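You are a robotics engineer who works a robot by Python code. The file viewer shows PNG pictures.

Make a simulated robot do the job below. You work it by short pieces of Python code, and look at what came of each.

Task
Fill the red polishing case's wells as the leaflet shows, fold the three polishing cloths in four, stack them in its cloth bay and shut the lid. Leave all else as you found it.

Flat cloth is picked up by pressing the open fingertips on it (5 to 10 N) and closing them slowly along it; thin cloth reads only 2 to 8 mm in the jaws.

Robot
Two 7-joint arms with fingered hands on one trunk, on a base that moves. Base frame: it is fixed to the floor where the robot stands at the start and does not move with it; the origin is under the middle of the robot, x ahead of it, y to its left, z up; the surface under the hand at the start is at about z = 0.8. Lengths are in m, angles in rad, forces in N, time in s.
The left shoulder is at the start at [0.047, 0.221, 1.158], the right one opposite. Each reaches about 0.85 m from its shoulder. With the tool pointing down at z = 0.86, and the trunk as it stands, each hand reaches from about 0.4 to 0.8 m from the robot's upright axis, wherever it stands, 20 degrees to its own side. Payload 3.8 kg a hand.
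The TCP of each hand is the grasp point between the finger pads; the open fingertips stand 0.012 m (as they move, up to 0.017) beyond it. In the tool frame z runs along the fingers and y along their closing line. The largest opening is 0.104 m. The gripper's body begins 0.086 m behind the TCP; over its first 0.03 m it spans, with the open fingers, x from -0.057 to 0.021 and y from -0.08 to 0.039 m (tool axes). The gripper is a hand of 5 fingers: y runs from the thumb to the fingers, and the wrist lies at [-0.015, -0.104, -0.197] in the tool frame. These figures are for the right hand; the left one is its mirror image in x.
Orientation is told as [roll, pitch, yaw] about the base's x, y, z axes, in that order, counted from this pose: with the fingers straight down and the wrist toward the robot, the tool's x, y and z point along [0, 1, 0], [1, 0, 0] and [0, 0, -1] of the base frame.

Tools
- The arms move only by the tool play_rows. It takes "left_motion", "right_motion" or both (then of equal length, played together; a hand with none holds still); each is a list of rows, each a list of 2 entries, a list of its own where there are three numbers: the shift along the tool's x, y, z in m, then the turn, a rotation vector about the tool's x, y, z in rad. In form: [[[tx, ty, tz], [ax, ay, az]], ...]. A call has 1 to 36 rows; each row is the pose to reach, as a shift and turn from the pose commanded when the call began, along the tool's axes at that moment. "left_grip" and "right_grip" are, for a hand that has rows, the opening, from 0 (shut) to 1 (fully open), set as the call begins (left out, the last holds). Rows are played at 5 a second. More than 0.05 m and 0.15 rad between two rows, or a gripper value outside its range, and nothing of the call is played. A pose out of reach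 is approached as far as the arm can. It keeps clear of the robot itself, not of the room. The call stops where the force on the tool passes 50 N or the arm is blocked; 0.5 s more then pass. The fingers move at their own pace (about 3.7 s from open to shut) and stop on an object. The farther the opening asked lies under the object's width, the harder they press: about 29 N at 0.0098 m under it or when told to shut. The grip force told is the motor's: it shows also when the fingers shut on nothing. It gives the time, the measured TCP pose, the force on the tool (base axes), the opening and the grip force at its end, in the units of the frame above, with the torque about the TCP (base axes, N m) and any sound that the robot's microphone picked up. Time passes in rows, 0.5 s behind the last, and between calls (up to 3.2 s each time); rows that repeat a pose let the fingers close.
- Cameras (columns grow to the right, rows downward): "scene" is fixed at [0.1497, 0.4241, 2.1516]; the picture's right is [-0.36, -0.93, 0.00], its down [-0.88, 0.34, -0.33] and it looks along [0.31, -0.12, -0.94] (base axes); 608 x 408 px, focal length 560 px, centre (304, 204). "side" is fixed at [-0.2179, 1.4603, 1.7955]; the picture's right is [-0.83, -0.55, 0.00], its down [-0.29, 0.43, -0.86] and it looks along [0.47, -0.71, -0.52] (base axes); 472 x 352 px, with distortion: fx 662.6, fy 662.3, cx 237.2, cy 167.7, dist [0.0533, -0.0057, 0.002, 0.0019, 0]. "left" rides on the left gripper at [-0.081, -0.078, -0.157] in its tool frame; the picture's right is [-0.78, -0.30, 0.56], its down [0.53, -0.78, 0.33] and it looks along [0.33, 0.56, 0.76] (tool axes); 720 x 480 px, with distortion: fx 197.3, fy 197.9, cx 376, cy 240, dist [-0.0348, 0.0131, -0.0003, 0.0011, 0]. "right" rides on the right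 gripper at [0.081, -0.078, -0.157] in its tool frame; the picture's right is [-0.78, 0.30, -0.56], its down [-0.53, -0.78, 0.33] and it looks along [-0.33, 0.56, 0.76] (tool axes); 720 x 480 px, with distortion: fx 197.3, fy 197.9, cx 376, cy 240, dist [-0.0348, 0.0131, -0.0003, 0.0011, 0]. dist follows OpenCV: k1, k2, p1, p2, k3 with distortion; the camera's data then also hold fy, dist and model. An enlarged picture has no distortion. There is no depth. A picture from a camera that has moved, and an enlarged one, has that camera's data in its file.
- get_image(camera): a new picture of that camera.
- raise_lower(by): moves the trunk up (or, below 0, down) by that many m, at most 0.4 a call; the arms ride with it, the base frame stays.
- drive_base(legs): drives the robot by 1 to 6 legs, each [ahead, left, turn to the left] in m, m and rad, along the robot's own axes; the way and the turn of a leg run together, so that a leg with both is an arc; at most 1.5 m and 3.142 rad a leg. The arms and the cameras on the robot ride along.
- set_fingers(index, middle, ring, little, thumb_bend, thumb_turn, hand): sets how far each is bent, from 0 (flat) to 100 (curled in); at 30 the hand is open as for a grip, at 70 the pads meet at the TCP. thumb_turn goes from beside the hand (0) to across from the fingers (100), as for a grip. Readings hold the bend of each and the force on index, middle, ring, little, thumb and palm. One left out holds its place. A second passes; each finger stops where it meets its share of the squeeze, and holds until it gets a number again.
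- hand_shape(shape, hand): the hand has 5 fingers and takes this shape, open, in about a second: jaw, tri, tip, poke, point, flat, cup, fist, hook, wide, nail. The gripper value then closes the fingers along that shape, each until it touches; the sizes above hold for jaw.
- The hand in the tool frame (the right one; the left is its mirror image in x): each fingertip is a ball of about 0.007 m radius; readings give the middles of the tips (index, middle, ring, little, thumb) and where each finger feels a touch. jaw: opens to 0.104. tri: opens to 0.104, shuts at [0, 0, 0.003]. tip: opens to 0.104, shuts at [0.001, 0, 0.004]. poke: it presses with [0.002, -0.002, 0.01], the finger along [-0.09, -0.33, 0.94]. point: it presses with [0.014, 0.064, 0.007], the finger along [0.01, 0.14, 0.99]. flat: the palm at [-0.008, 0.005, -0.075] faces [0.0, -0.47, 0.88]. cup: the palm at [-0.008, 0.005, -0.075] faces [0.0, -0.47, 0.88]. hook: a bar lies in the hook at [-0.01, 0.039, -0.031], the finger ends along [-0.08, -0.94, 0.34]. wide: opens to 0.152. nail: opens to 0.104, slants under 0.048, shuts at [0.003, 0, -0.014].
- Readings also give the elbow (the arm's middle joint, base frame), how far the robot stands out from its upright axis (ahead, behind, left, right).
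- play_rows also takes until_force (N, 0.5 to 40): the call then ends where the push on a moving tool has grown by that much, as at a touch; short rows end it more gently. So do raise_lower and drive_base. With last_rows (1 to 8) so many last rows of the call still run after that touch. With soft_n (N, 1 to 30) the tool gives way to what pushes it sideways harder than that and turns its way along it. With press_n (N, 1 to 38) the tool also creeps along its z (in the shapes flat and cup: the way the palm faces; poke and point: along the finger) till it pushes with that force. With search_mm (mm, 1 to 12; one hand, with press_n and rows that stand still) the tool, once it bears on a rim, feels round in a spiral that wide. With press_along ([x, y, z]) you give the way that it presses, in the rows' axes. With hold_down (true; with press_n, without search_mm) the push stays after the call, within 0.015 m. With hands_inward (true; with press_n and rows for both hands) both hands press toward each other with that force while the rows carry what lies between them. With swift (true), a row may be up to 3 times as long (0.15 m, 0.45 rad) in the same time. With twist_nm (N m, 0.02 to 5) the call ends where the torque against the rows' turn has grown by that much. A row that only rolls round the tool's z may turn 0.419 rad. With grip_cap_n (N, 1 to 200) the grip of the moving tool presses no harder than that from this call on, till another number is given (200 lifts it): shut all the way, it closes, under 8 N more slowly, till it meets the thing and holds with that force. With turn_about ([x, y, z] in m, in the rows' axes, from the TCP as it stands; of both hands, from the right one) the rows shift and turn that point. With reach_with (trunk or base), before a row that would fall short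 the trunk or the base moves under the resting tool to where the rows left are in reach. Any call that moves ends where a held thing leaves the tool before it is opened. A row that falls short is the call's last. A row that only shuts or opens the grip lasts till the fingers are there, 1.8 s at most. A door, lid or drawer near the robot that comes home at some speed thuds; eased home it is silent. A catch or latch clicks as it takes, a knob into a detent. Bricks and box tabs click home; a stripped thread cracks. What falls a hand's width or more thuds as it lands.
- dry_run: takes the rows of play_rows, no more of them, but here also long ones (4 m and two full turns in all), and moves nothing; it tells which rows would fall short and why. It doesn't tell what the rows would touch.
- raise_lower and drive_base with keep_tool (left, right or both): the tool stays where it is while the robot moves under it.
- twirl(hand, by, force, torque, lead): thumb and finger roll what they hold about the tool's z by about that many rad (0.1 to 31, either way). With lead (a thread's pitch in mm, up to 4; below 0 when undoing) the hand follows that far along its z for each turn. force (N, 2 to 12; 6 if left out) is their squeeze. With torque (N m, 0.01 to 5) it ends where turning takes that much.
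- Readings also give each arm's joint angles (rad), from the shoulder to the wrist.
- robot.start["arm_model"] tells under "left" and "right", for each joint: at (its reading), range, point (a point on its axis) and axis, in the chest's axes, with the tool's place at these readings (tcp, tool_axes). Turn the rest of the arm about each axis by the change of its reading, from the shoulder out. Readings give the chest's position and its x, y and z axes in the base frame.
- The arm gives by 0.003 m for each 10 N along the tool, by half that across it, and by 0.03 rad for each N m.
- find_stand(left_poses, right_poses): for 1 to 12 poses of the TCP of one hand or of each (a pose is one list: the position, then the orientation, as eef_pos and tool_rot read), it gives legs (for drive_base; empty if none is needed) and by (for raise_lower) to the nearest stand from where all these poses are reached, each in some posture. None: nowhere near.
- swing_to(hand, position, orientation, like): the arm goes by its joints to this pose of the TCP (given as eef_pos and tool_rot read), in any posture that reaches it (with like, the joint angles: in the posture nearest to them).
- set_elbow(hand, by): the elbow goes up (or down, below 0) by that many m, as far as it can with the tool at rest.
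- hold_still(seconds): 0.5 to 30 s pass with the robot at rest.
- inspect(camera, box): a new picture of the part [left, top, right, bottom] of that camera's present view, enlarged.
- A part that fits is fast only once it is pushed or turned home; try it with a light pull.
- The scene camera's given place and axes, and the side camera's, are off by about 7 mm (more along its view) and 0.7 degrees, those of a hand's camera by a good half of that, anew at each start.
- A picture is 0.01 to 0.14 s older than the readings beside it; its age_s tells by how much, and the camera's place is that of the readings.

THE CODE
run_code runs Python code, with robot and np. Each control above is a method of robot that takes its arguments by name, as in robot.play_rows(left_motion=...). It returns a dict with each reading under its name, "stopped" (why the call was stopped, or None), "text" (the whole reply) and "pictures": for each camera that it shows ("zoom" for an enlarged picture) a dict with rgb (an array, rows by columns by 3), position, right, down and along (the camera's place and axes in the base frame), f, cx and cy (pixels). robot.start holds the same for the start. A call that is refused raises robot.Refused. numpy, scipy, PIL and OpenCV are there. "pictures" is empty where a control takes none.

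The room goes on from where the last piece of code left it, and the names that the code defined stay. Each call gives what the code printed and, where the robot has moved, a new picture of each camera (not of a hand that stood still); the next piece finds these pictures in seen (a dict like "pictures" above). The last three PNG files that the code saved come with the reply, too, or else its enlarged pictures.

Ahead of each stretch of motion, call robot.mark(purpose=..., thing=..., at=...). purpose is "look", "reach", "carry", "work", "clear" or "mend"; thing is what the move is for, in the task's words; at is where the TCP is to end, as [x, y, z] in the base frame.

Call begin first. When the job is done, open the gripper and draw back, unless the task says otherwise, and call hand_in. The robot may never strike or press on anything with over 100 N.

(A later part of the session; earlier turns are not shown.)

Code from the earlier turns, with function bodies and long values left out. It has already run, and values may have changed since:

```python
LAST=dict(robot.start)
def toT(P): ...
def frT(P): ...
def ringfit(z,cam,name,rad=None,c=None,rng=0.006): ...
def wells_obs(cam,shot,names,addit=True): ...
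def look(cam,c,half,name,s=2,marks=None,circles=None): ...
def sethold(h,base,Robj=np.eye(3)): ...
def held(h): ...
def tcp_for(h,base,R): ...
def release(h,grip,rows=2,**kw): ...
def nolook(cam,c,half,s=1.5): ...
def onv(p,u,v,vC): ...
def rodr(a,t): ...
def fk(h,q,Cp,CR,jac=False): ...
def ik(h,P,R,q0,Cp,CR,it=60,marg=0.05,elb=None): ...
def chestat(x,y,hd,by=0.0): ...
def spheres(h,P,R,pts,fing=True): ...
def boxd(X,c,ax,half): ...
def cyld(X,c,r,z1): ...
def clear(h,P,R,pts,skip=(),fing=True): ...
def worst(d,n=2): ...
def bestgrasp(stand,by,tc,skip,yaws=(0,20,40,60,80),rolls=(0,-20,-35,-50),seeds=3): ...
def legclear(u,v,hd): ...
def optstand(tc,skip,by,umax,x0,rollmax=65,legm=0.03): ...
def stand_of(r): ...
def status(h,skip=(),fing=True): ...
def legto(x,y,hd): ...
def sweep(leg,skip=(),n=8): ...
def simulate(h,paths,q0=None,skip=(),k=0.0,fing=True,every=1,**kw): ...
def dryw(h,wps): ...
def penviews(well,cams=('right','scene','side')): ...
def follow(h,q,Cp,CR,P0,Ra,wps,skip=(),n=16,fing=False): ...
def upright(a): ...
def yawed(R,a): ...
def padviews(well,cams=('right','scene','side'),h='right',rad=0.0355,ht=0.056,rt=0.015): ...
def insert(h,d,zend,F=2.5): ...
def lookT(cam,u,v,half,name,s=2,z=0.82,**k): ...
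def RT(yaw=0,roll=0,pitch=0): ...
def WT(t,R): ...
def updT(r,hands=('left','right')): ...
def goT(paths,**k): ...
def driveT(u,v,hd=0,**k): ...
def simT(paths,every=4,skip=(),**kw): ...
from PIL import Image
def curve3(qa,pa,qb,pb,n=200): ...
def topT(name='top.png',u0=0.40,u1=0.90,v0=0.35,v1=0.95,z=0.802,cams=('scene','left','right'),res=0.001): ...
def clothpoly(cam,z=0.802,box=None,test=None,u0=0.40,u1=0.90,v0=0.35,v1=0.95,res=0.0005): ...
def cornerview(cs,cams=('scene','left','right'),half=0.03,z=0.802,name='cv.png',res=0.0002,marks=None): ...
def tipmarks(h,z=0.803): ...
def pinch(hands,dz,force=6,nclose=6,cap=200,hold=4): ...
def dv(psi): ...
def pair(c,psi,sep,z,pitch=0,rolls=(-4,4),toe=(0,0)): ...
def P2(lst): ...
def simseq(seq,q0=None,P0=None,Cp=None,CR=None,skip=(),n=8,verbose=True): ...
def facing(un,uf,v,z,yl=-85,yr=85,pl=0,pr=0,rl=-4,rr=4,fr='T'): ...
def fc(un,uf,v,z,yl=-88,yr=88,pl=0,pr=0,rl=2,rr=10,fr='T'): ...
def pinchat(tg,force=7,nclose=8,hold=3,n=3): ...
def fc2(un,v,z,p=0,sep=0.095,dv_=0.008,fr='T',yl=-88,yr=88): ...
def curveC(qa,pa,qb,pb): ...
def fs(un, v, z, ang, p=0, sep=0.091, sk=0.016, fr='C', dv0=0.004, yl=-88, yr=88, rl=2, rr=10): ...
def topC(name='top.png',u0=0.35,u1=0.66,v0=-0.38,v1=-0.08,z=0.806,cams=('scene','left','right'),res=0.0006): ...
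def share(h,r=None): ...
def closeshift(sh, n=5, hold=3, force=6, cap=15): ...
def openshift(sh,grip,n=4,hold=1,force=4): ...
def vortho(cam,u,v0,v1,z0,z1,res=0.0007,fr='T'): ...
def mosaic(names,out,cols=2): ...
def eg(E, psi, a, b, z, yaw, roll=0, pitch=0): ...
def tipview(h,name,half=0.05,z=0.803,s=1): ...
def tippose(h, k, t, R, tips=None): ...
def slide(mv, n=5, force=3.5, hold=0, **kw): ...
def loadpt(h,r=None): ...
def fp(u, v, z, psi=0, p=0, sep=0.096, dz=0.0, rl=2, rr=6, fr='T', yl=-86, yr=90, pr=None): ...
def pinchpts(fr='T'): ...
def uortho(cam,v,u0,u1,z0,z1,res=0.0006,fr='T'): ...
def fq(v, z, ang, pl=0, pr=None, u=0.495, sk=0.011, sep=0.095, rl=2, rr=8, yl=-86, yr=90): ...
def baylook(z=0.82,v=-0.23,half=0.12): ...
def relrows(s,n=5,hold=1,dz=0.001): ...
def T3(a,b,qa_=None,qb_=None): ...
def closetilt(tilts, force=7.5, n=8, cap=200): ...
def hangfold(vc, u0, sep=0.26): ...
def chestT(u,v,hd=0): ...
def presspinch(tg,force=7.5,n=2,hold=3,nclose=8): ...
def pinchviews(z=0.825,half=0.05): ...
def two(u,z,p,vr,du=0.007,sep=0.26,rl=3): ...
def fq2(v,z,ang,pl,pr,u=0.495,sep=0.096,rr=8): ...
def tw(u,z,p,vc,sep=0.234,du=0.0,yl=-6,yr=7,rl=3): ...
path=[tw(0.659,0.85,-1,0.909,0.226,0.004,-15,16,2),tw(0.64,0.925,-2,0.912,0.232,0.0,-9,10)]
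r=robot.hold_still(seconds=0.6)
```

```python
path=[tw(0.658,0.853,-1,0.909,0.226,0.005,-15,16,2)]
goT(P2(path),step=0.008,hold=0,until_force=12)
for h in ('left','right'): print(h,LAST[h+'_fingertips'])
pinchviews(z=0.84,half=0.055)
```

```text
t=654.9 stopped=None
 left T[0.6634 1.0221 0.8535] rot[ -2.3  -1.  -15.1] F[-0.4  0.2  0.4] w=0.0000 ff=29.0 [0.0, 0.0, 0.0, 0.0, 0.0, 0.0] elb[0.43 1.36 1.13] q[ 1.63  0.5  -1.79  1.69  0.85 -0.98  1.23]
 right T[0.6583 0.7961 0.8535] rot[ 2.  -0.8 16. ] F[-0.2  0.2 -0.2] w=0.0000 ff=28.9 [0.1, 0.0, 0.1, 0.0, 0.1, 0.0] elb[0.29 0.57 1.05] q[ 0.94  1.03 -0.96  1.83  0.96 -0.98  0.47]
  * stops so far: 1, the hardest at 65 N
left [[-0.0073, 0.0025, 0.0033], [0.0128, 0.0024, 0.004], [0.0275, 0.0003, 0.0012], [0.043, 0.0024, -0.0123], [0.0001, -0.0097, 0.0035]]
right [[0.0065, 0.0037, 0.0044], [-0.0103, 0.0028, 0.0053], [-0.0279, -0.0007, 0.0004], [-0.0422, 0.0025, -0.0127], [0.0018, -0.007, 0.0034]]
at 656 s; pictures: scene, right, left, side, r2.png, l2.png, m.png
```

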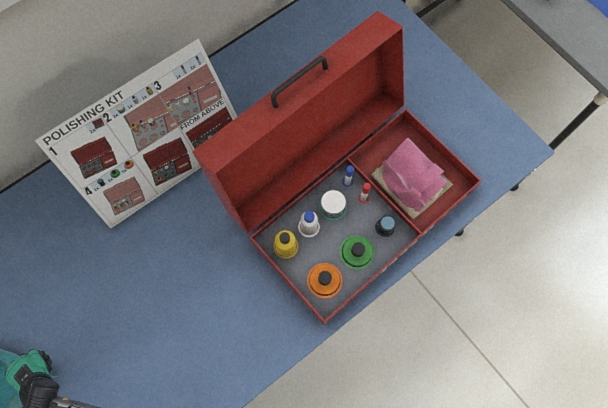

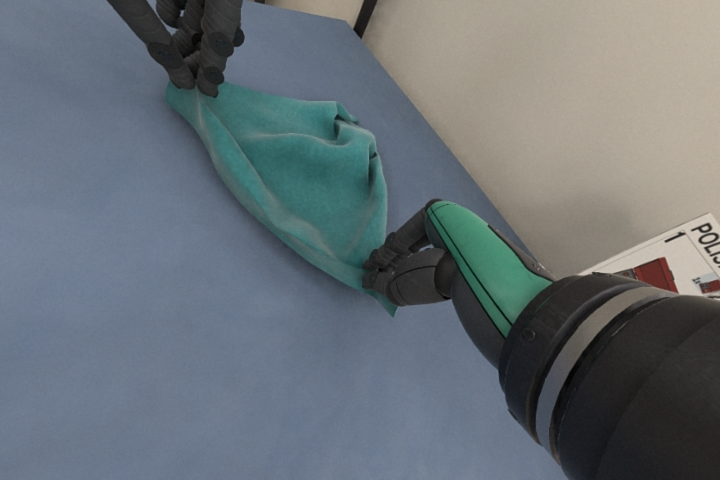

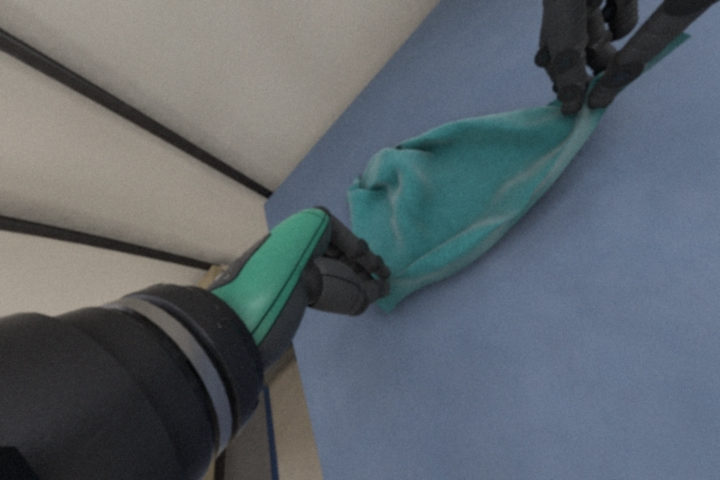

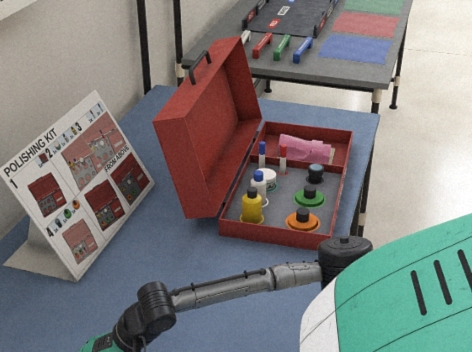

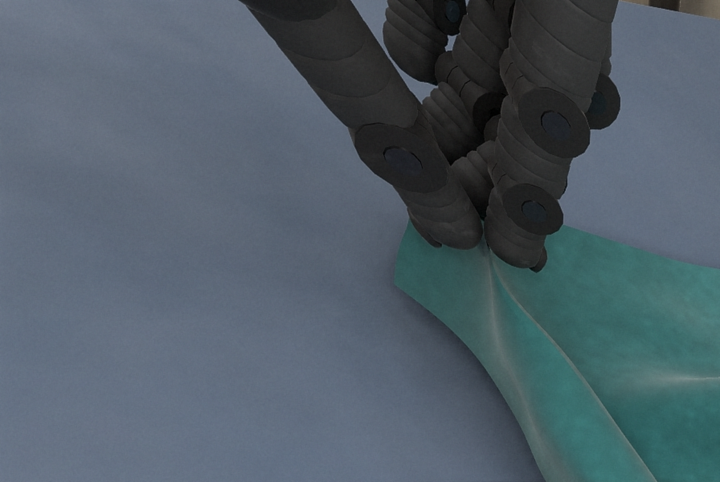

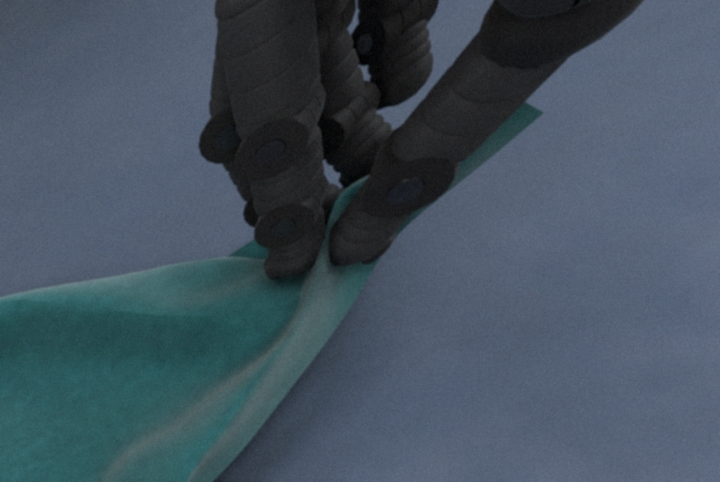

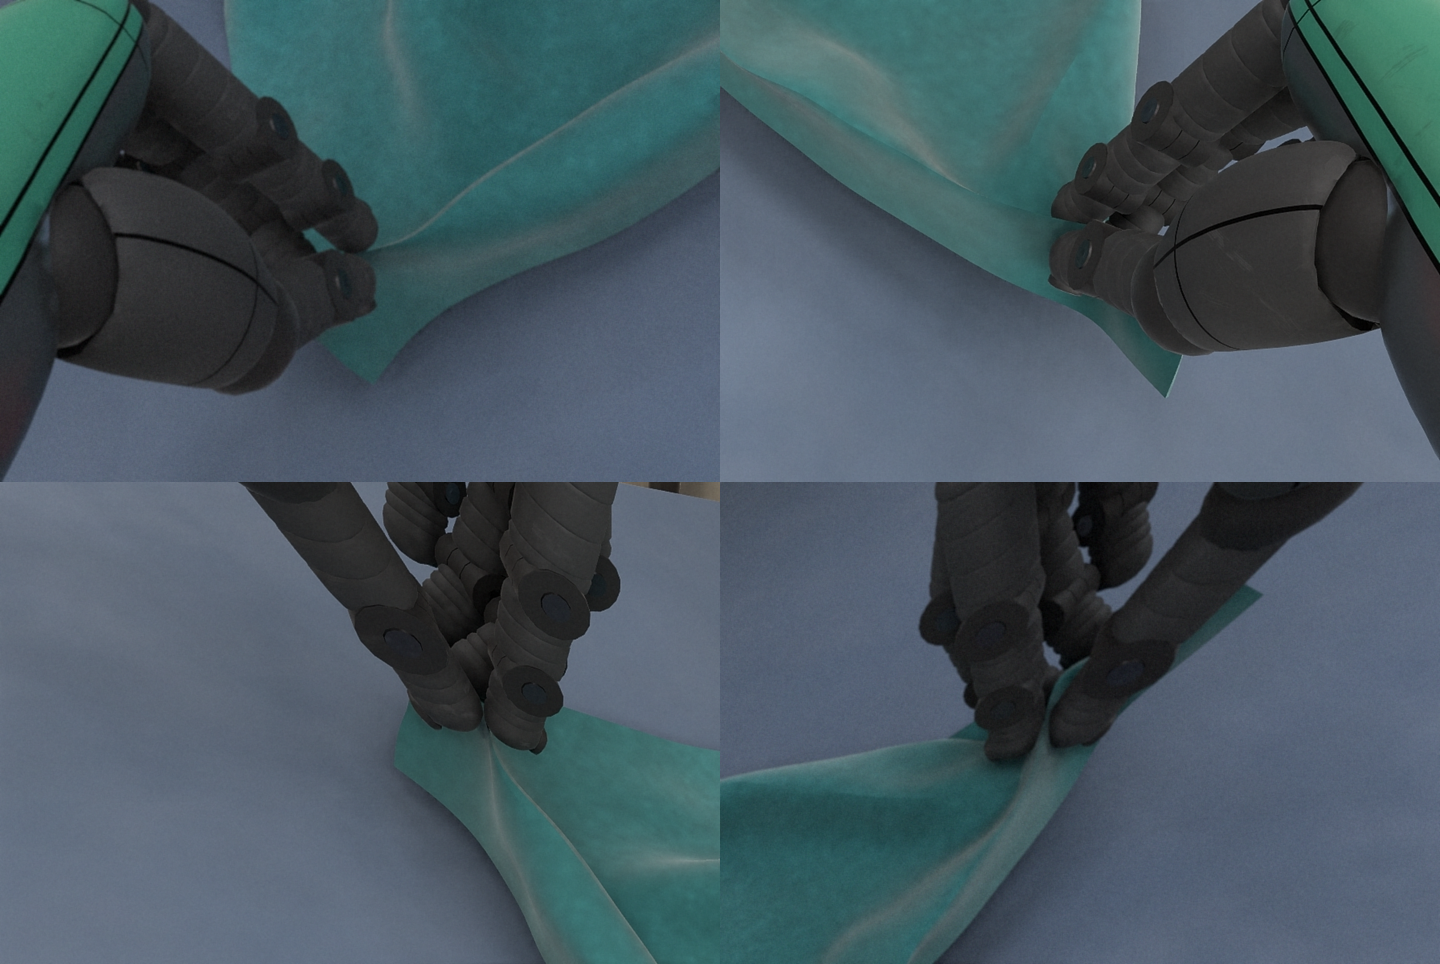

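```python
path=[tw(0.645,0.95,-3,0.915,0.233,0.003,-11,12),tw(0.605,1.05,-8,0.93,0.238,0.002,-7,8),tw(0.556,1.135,-14,0.945,0.24,0.002,-5,6)]
simT(P2(path),step=0.033)
goT(P2(path),step=0.033,hold=1)
for h in ('left','right'): print(h,LAST[h+'_fingertips'])
ims=[vortho(c,0.556,0.74,1.15,0.79,1.18,res=0.0008) for c in ('left','right')]
Image.fromarray(np.concatenate(ims,1)).save('v.png')
```

```text
sim rows 13 err 0.000 room (0.109, 'left', 0, 'table', 'hand') hands (0.055, 11, 'cam', 'cam') {'left': array([ 2.1 ,  0.76, -1.46,  2.24,  1.16, -1.51,  1.45]), 'right': array([ 1.32,  1.2 , -0.63,  2.35,  1.19, -1.51,  0.91])}
t=662.5 stopped=None
 left T[0.5568 1.0641 1.135 ] rot[ -2.9 -14.1  -4.2] F[-0.2  0.1  0.3] w=0.0000 ff=29.1 [0.1, 0.0, 0.0, 0.1, 0.0, 0.0] elb[0.37 1.42 1.25] q[ 2.1   0.75 -1.46  2.24  1.16 -1.52  1.45]
 right T[0.555  0.8248 1.1344] rot[  3.2 -14.    5.4] F[0.  0.4 0. ] w=0.0000 ff=29.3 [0.1, 0.1, 0.0, 0.0, 0.1, 0.0] elb[0.27 0.54 1.13] q[ 1.32  1.21 -0.63  2.35  1.19 -1.5   0.9 ]
  * stops so far: 1, the hardest at 65 N
left [[-0.0073, 0.0025, 0.0033], [0.0135, 0.0018, 0.0034], [0.0275, 0.0003, 0.0012], [0.043, 0.0024, -0.0123], [0.0001, -0.0097, 0.0035]]
right [[0.0065, 0.0037, 0.0044], [-0.0103, 0.0028, 0.0053], [-0.0279, -0.0007, 0.0004], [-0.0422, 0.0025, -0.0127], [0.0018, -0.007, 0.0034]]
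at 663 s; pictures: scene, right, left, side, v.png
```

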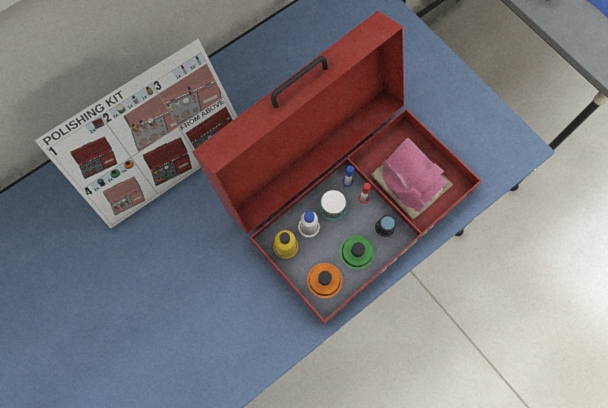

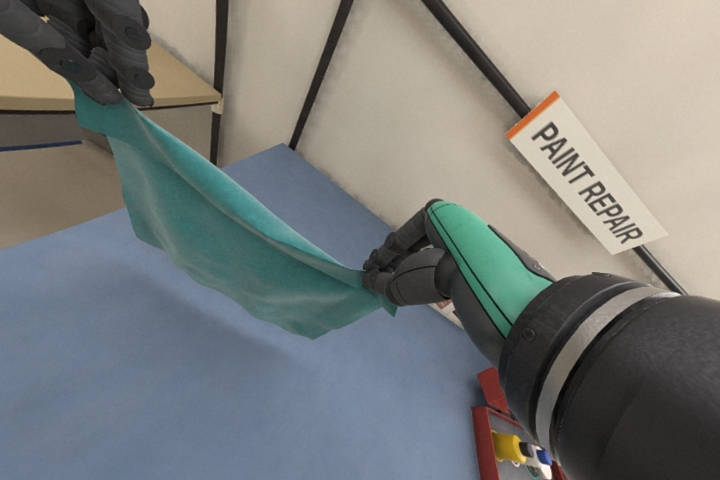

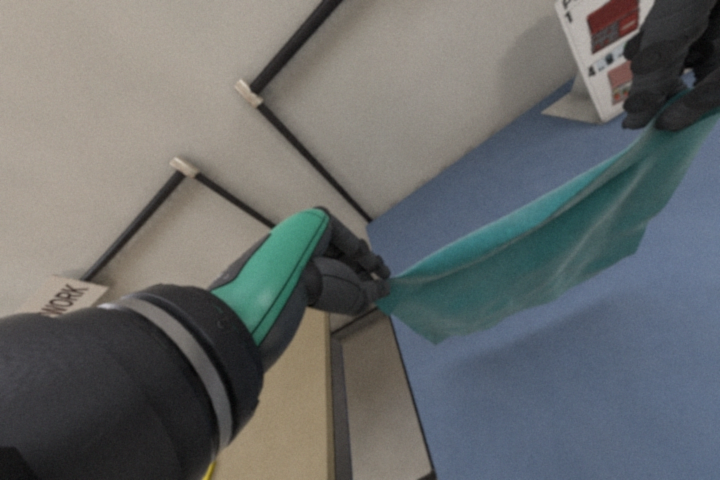

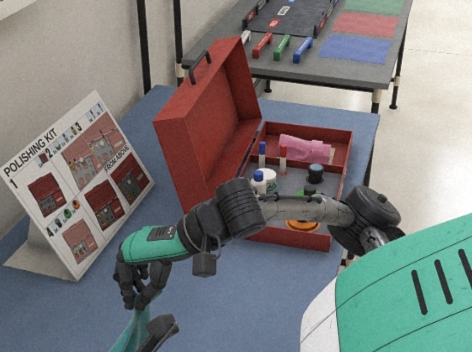

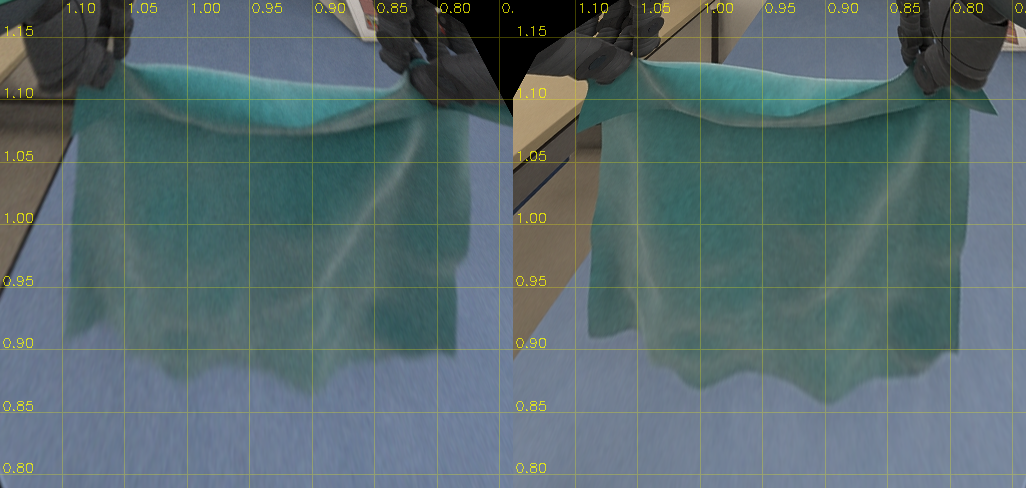

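```python
driveT(0.02,0.785)
a=toT(LAST['left_eef_pos']); b=toT(LAST['right_eef_pos'])
lookT('side',a[0],(a[1]+b[1])/2,0.2,'s.png',s=1.36,z=0.98)
qa=lookT('left',a[0],(a[1]+b[1])/2,0.17,'l.png',s=1,z=0.92); qb=lookT('right',a[0],(a[1]+b[1])/2,0.17,'r.png',s=1,z=0.92)
lookT('scene',a[0],(a[1]+b[1])/2,0.2,'c.png',s=1.18,z=0.95)
mosaic(['l.png','r.png','s.png','c.png'],'m.png')
```

```text
t=668.6 stopped=None
 left T[0.4671 0.8319 1.1349] rot[ -2.8 -14.   -3.4] F[-0.4 -0.2  0.3] w=0.0000 ff=29.4 [0.0, 0.1, 0.1, 0.1, 0.0, 0.0] elb[0.28 1.19 1.25] q[ 2.1   0.75 -1.46  2.24  1.16 -1.52  1.45]
 right T[0.4686 0.5927 1.1344] rot[  3.2 -14.    6.2] F[-0.1  0.2 -0.1] w=0.0000 ff=28.9 [0.0, 0.0, 0.1, 0.0, 0.0, 0.1] elb[0.19 0.3  1.13] q[ 1.32  1.21 -0.63  2.35  1.19 -1.5   0.9 ]
  * stops so far: 1, the hardest at 65 N
base [0.0193 0.7872] 0.28036761782003633
at 670 s; pictures: scene, right, left, side, r.png, c.png, m.png
```

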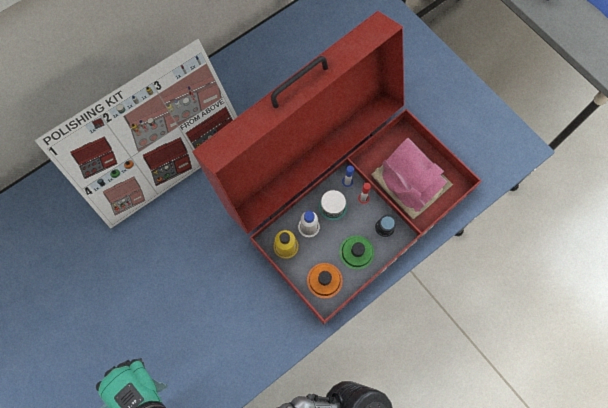

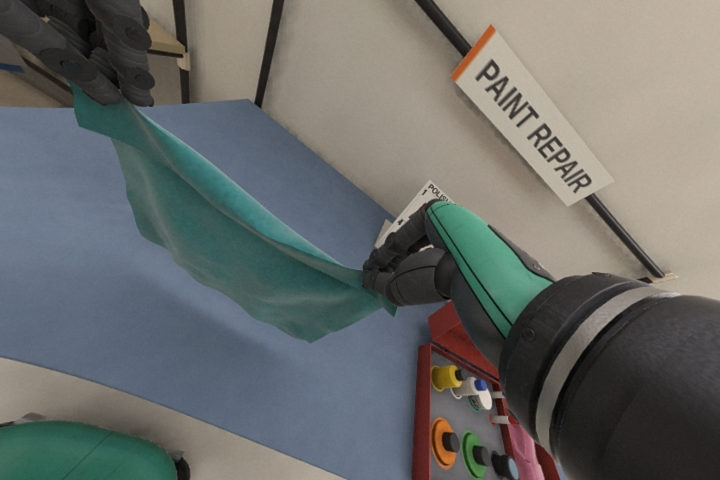

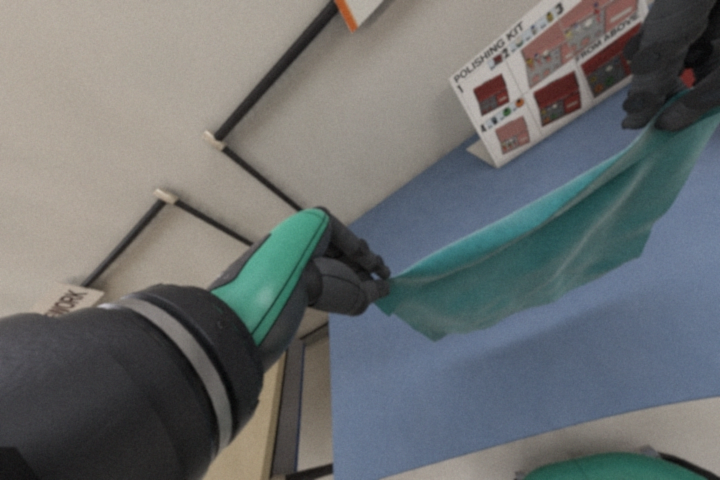

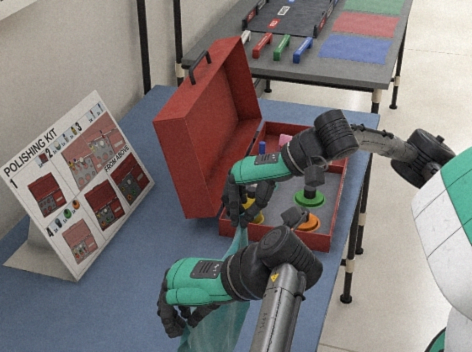

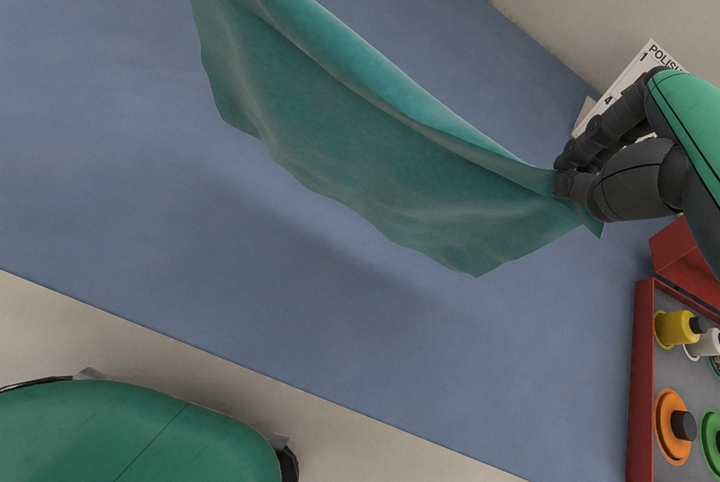

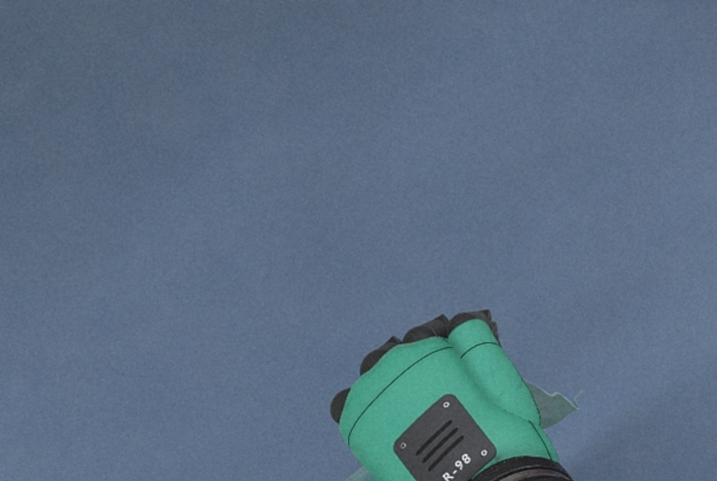

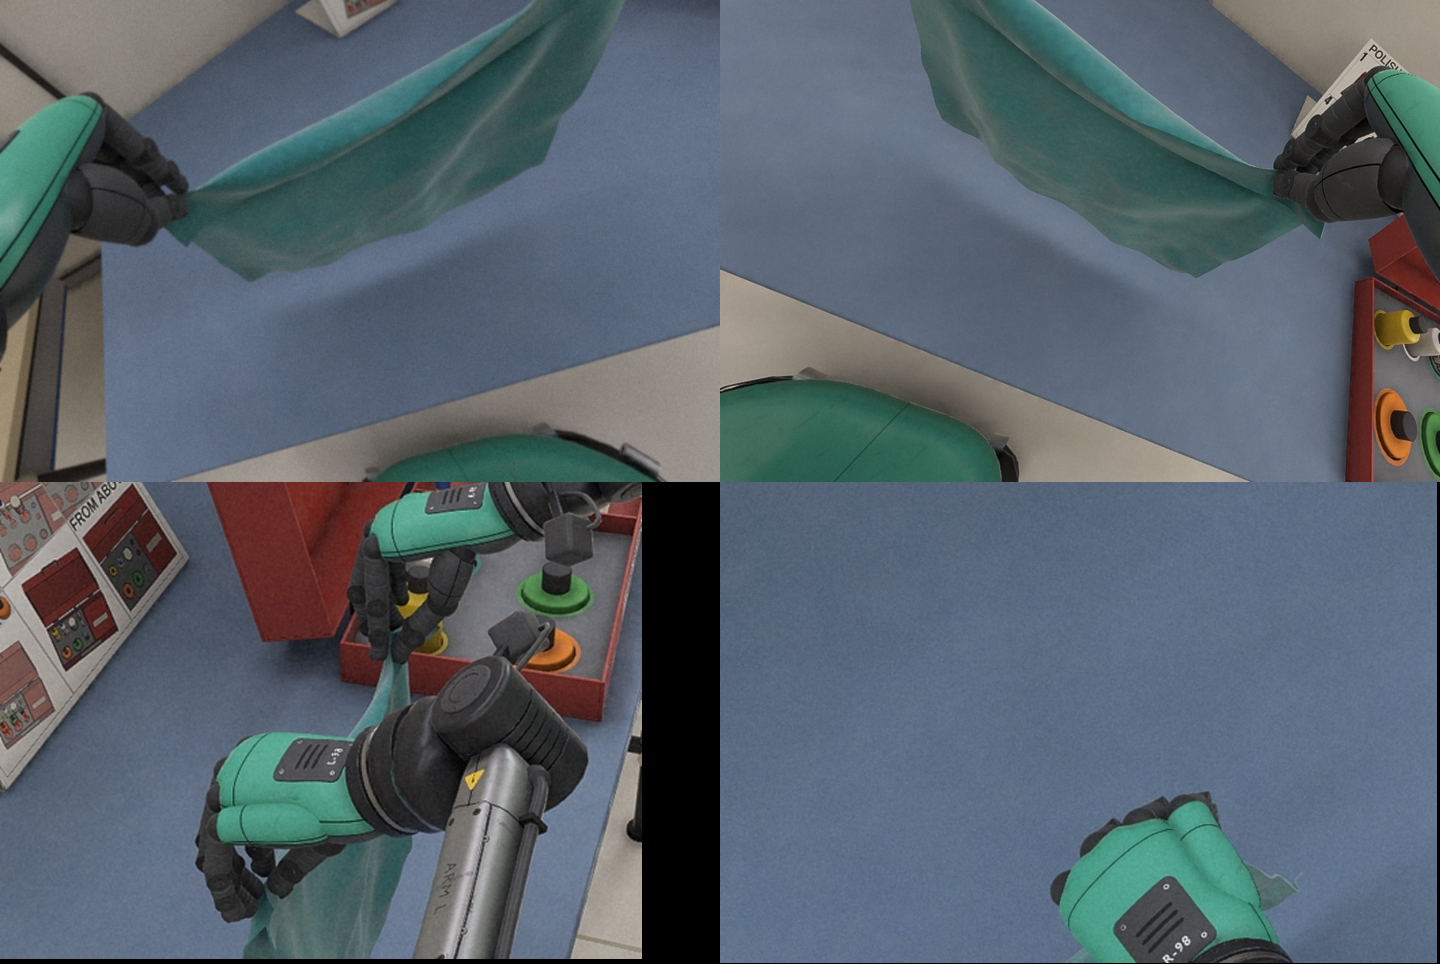

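```python
print('bottom left',T3((250,281),(222,120)),'bottom right',T3((543,163),(476,277)))
qa=lookT('left',0.46,0.83,0.07,'l.png',s=1,z=1.11); qb=lookT('right',0.46,0.83,0.07,'r.png',s=1,z=1.11)
qc=lookT('left',0.46,0.57,0.07,'l2.png',s=1,z=1.11); qd=lookT('right',0.46,0.57,0.07,'r2.png',s=1,z=1.11)
mosaic(['l.png','r.png','l2.png','r2.png'],'m.png')
```

```text
bottom left (array([0.4771, 0.871 , 0.8973]), 0.0024) bottom right (array([0.4542, 0.5722, 0.9182]), 0.0059)
at 674 s; pictures: l2.png, r2.png, m.png
```

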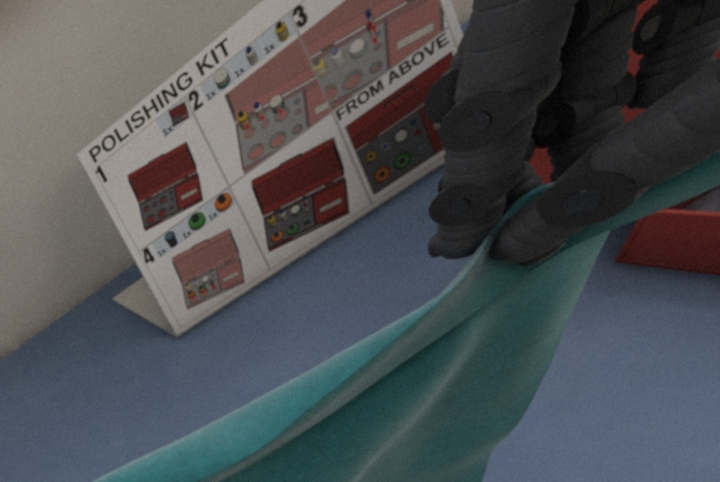

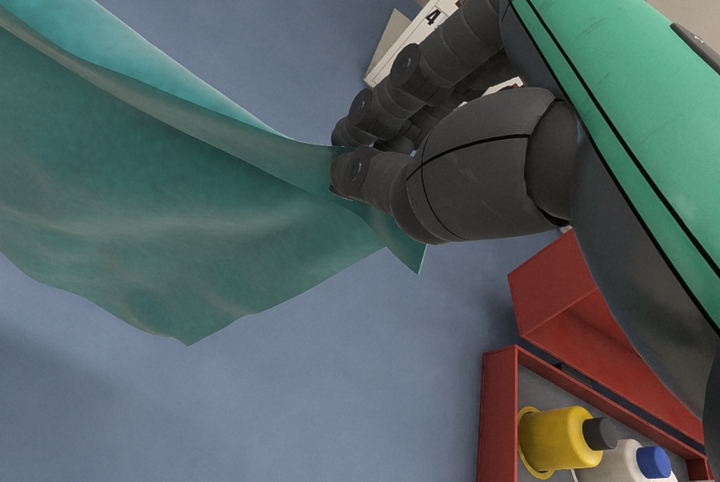

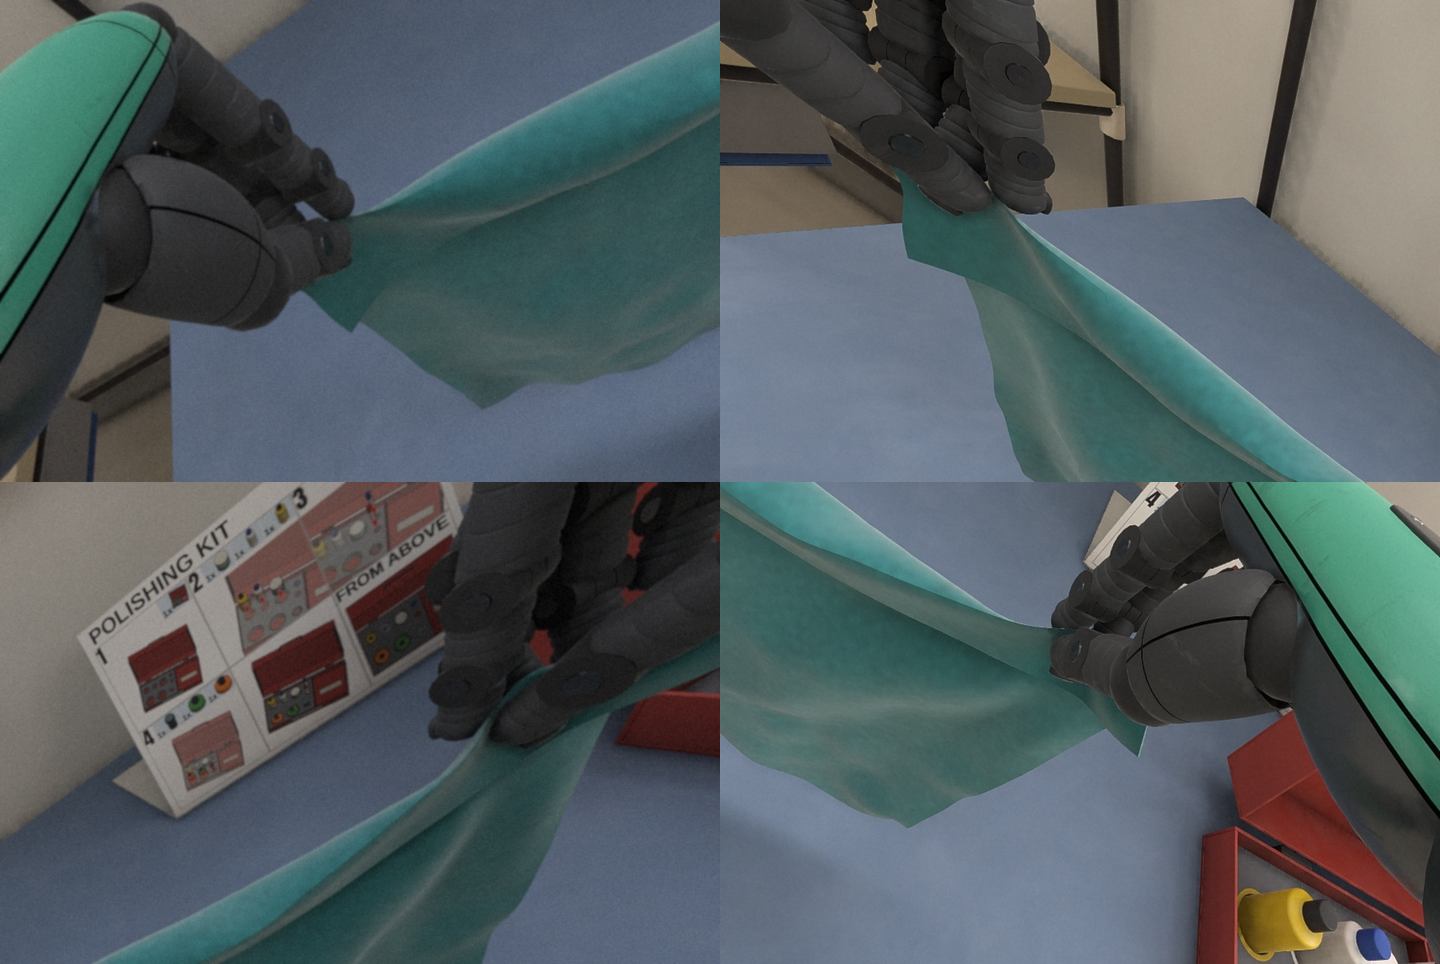

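```python
robot.mark(purpose='work',thing='teal polishing cloth (first fold)',at=[float(x) for x in frT([0.57,0.712,0.82])])
VC=0.712
def t1(u,z,p,sep=0.243,du=0.0,dz=0.0,vc=None):
    a,b=tw(u,z,p,VC if vc is None else vc,sep,du,-4,6); return ((a[0]+[0,0,dz],a[1]),b)
path=[t1(0.47,1.082,-11),t1(0.533,1.056,-9),t1(0.618,1.036,-8),t1(0.681,0.99,-6),t1(0.699,0.945,-3)]
simT(P2(path),step=0.028)
goT(P2(path),step=0.028,hold=1)
topT('top.png',0.46,0.78,0.52,0.92,z=0.802,res=0.0008)
```

```text
sim rows 15 err 0.000 room (0.194, 'left', 14, 'table', 'hand') hands (0.053, 12, 'cam', 'cam') {'left': array([ 1.72,  0.38, -1.67,  1.23,  1.09, -0.99,  0.98]), 'right': array([ 1.27,  0.65, -0.96,  1.35,  0.89, -1.16,  0.48])}
t=678.2 stopped=None
 left T[0.6998 0.8341 0.9453] rot[-2.8 -3.1 -4. ] F[-0.2 -0.6  0.4] w=0.0000 ff=28.9 [0.1, 0.0, 0.0, 0.0, 0.0, 0.0] elb[0.35 1.09 1.16] q[ 1.71  0.38 -1.65  1.23  1.08 -1.    0.97]
 right T[0.6995 0.5917 0.9453] rot[ 3.  -2.9  6. ] F[0.  0.7 0. ] w=0.0000 ff=29.7 [0.0, 0.0, 0.1, 0.1, 0.1, 0.0] elb[0.3  0.41 1.07] q[ 1.26  0.65 -0.94  1.35  0.89 -1.17  0.47]
  * stops so far: 1, the hardest at 65 N
at 679 s; pictures: scene, right, left, side, top.png
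```

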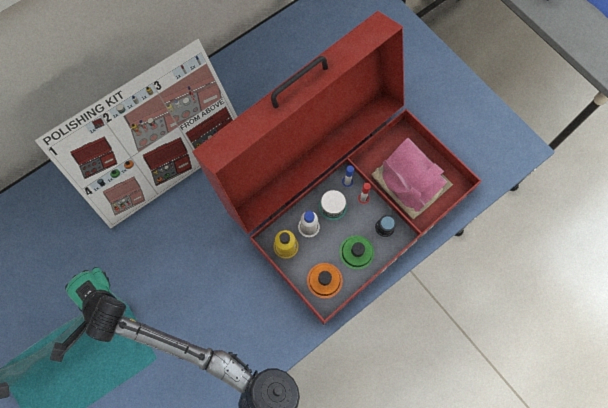

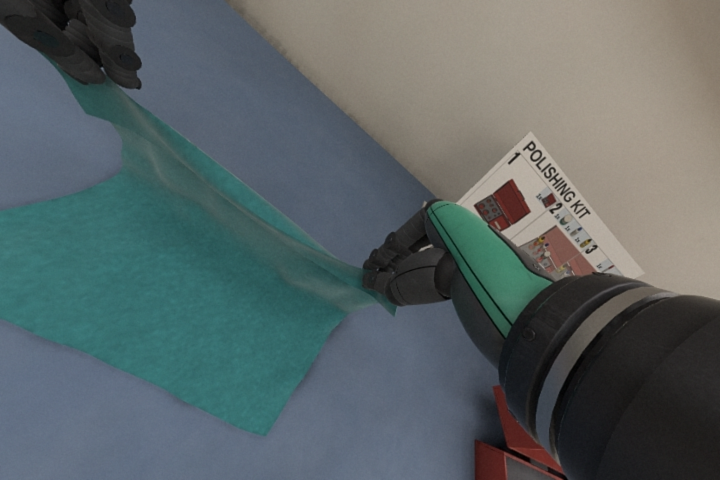

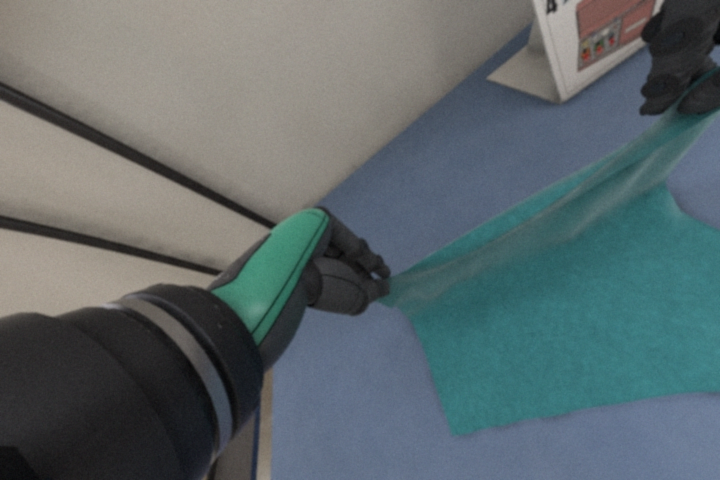

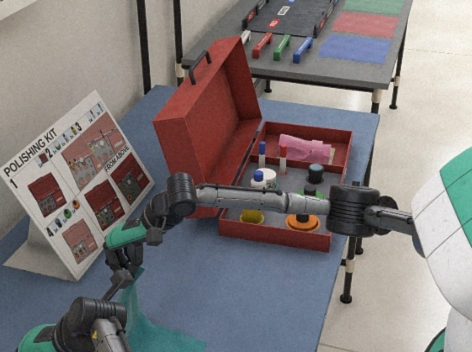

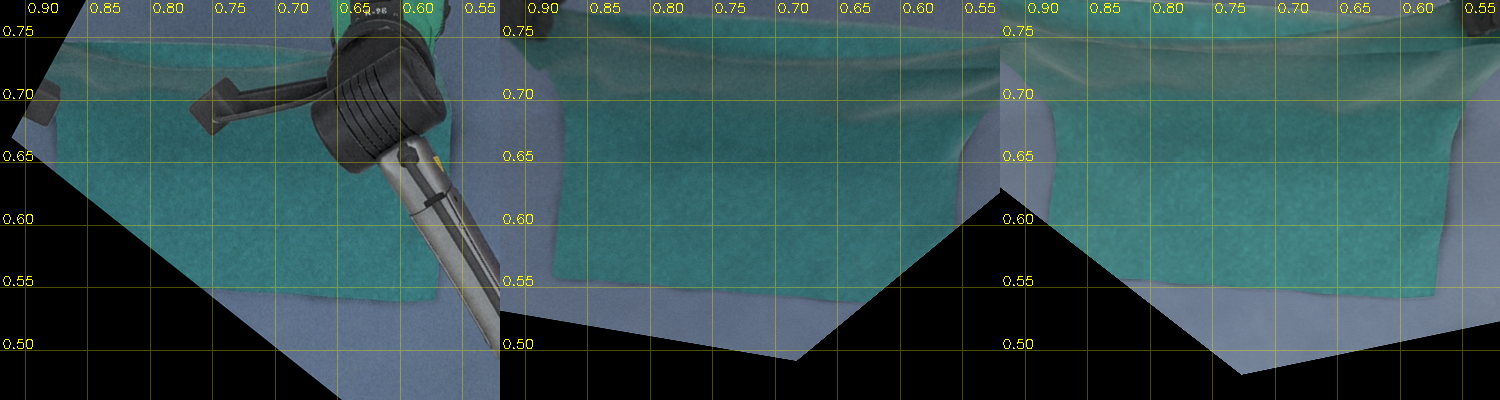

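```python
def t2(u,z,p,vc,du,psi,sep=0.241):
    return (WT([u+du,vc+sep/2,z],RT(psi-4,-3,p)),WT([u,vc-sep/2,z],RT(psi+6,3,p)))
path=[t2(0.698,0.930,0,0.713,0.003,-1),t2(0.668,0.915,5,0.716,0.008,-2),t2(0.628,0.893,11,0.719,0.014,-3),t2(0.592,0.868,16,0.722,0.018,-3),t2(0.571,0.848,19,0.724,0.02,-3)]
simT(P2(path),step=0.02)
goT(P2(path),step=0.02,hold=1)
topT('top.png',0.48,0.75,0.52,0.92,z=0.805,res=0.0008)
pinchviews(z=0.825,half=0.06)
```

```text
sim rows 12 err 0.000 room (0.09, 'left', 11, 'table', 'hand') hands (0.043, 10, 'cam', 'cam') {'left': array([ 1.6 ,  0.45, -1.68,  1.36,  1.3 , -1.15,  0.86]), 'right': array([ 1.1 ,  0.74, -1.  ,  1.58,  0.99, -1.41,  0.64])}
t=682.5 stopped=None
 left T[0.5908 0.8435 0.8485] rot[-3.5 18.9 -7.9] F[-0.1 -0.3  0.4] w=0.0000 ff=29.2 [0.0, 0.1, 0.1, 0.0, 0.0, 0.0] elb[0.34 1.11 1.13] q[ 1.6   0.45 -1.69  1.36  1.31 -1.14  0.87]
 right T[0.5705 0.603  0.8477] rot[ 3.  18.6  4.1] F[ 0.1  0.4 -0.1] w=0.0000 ff=29.3 [0.0, 0.1, 0.0, 0.0, 0.0, 0.0] elb[0.27 0.39 1.04] q[ 1.09  0.75 -1.    1.58  0.99 -1.41  0.64]
  * stops so far: 1, the hardest at 65 N
at 682 s; pictures: scene, right, left, side, r2.png, l2.png, m.png
```

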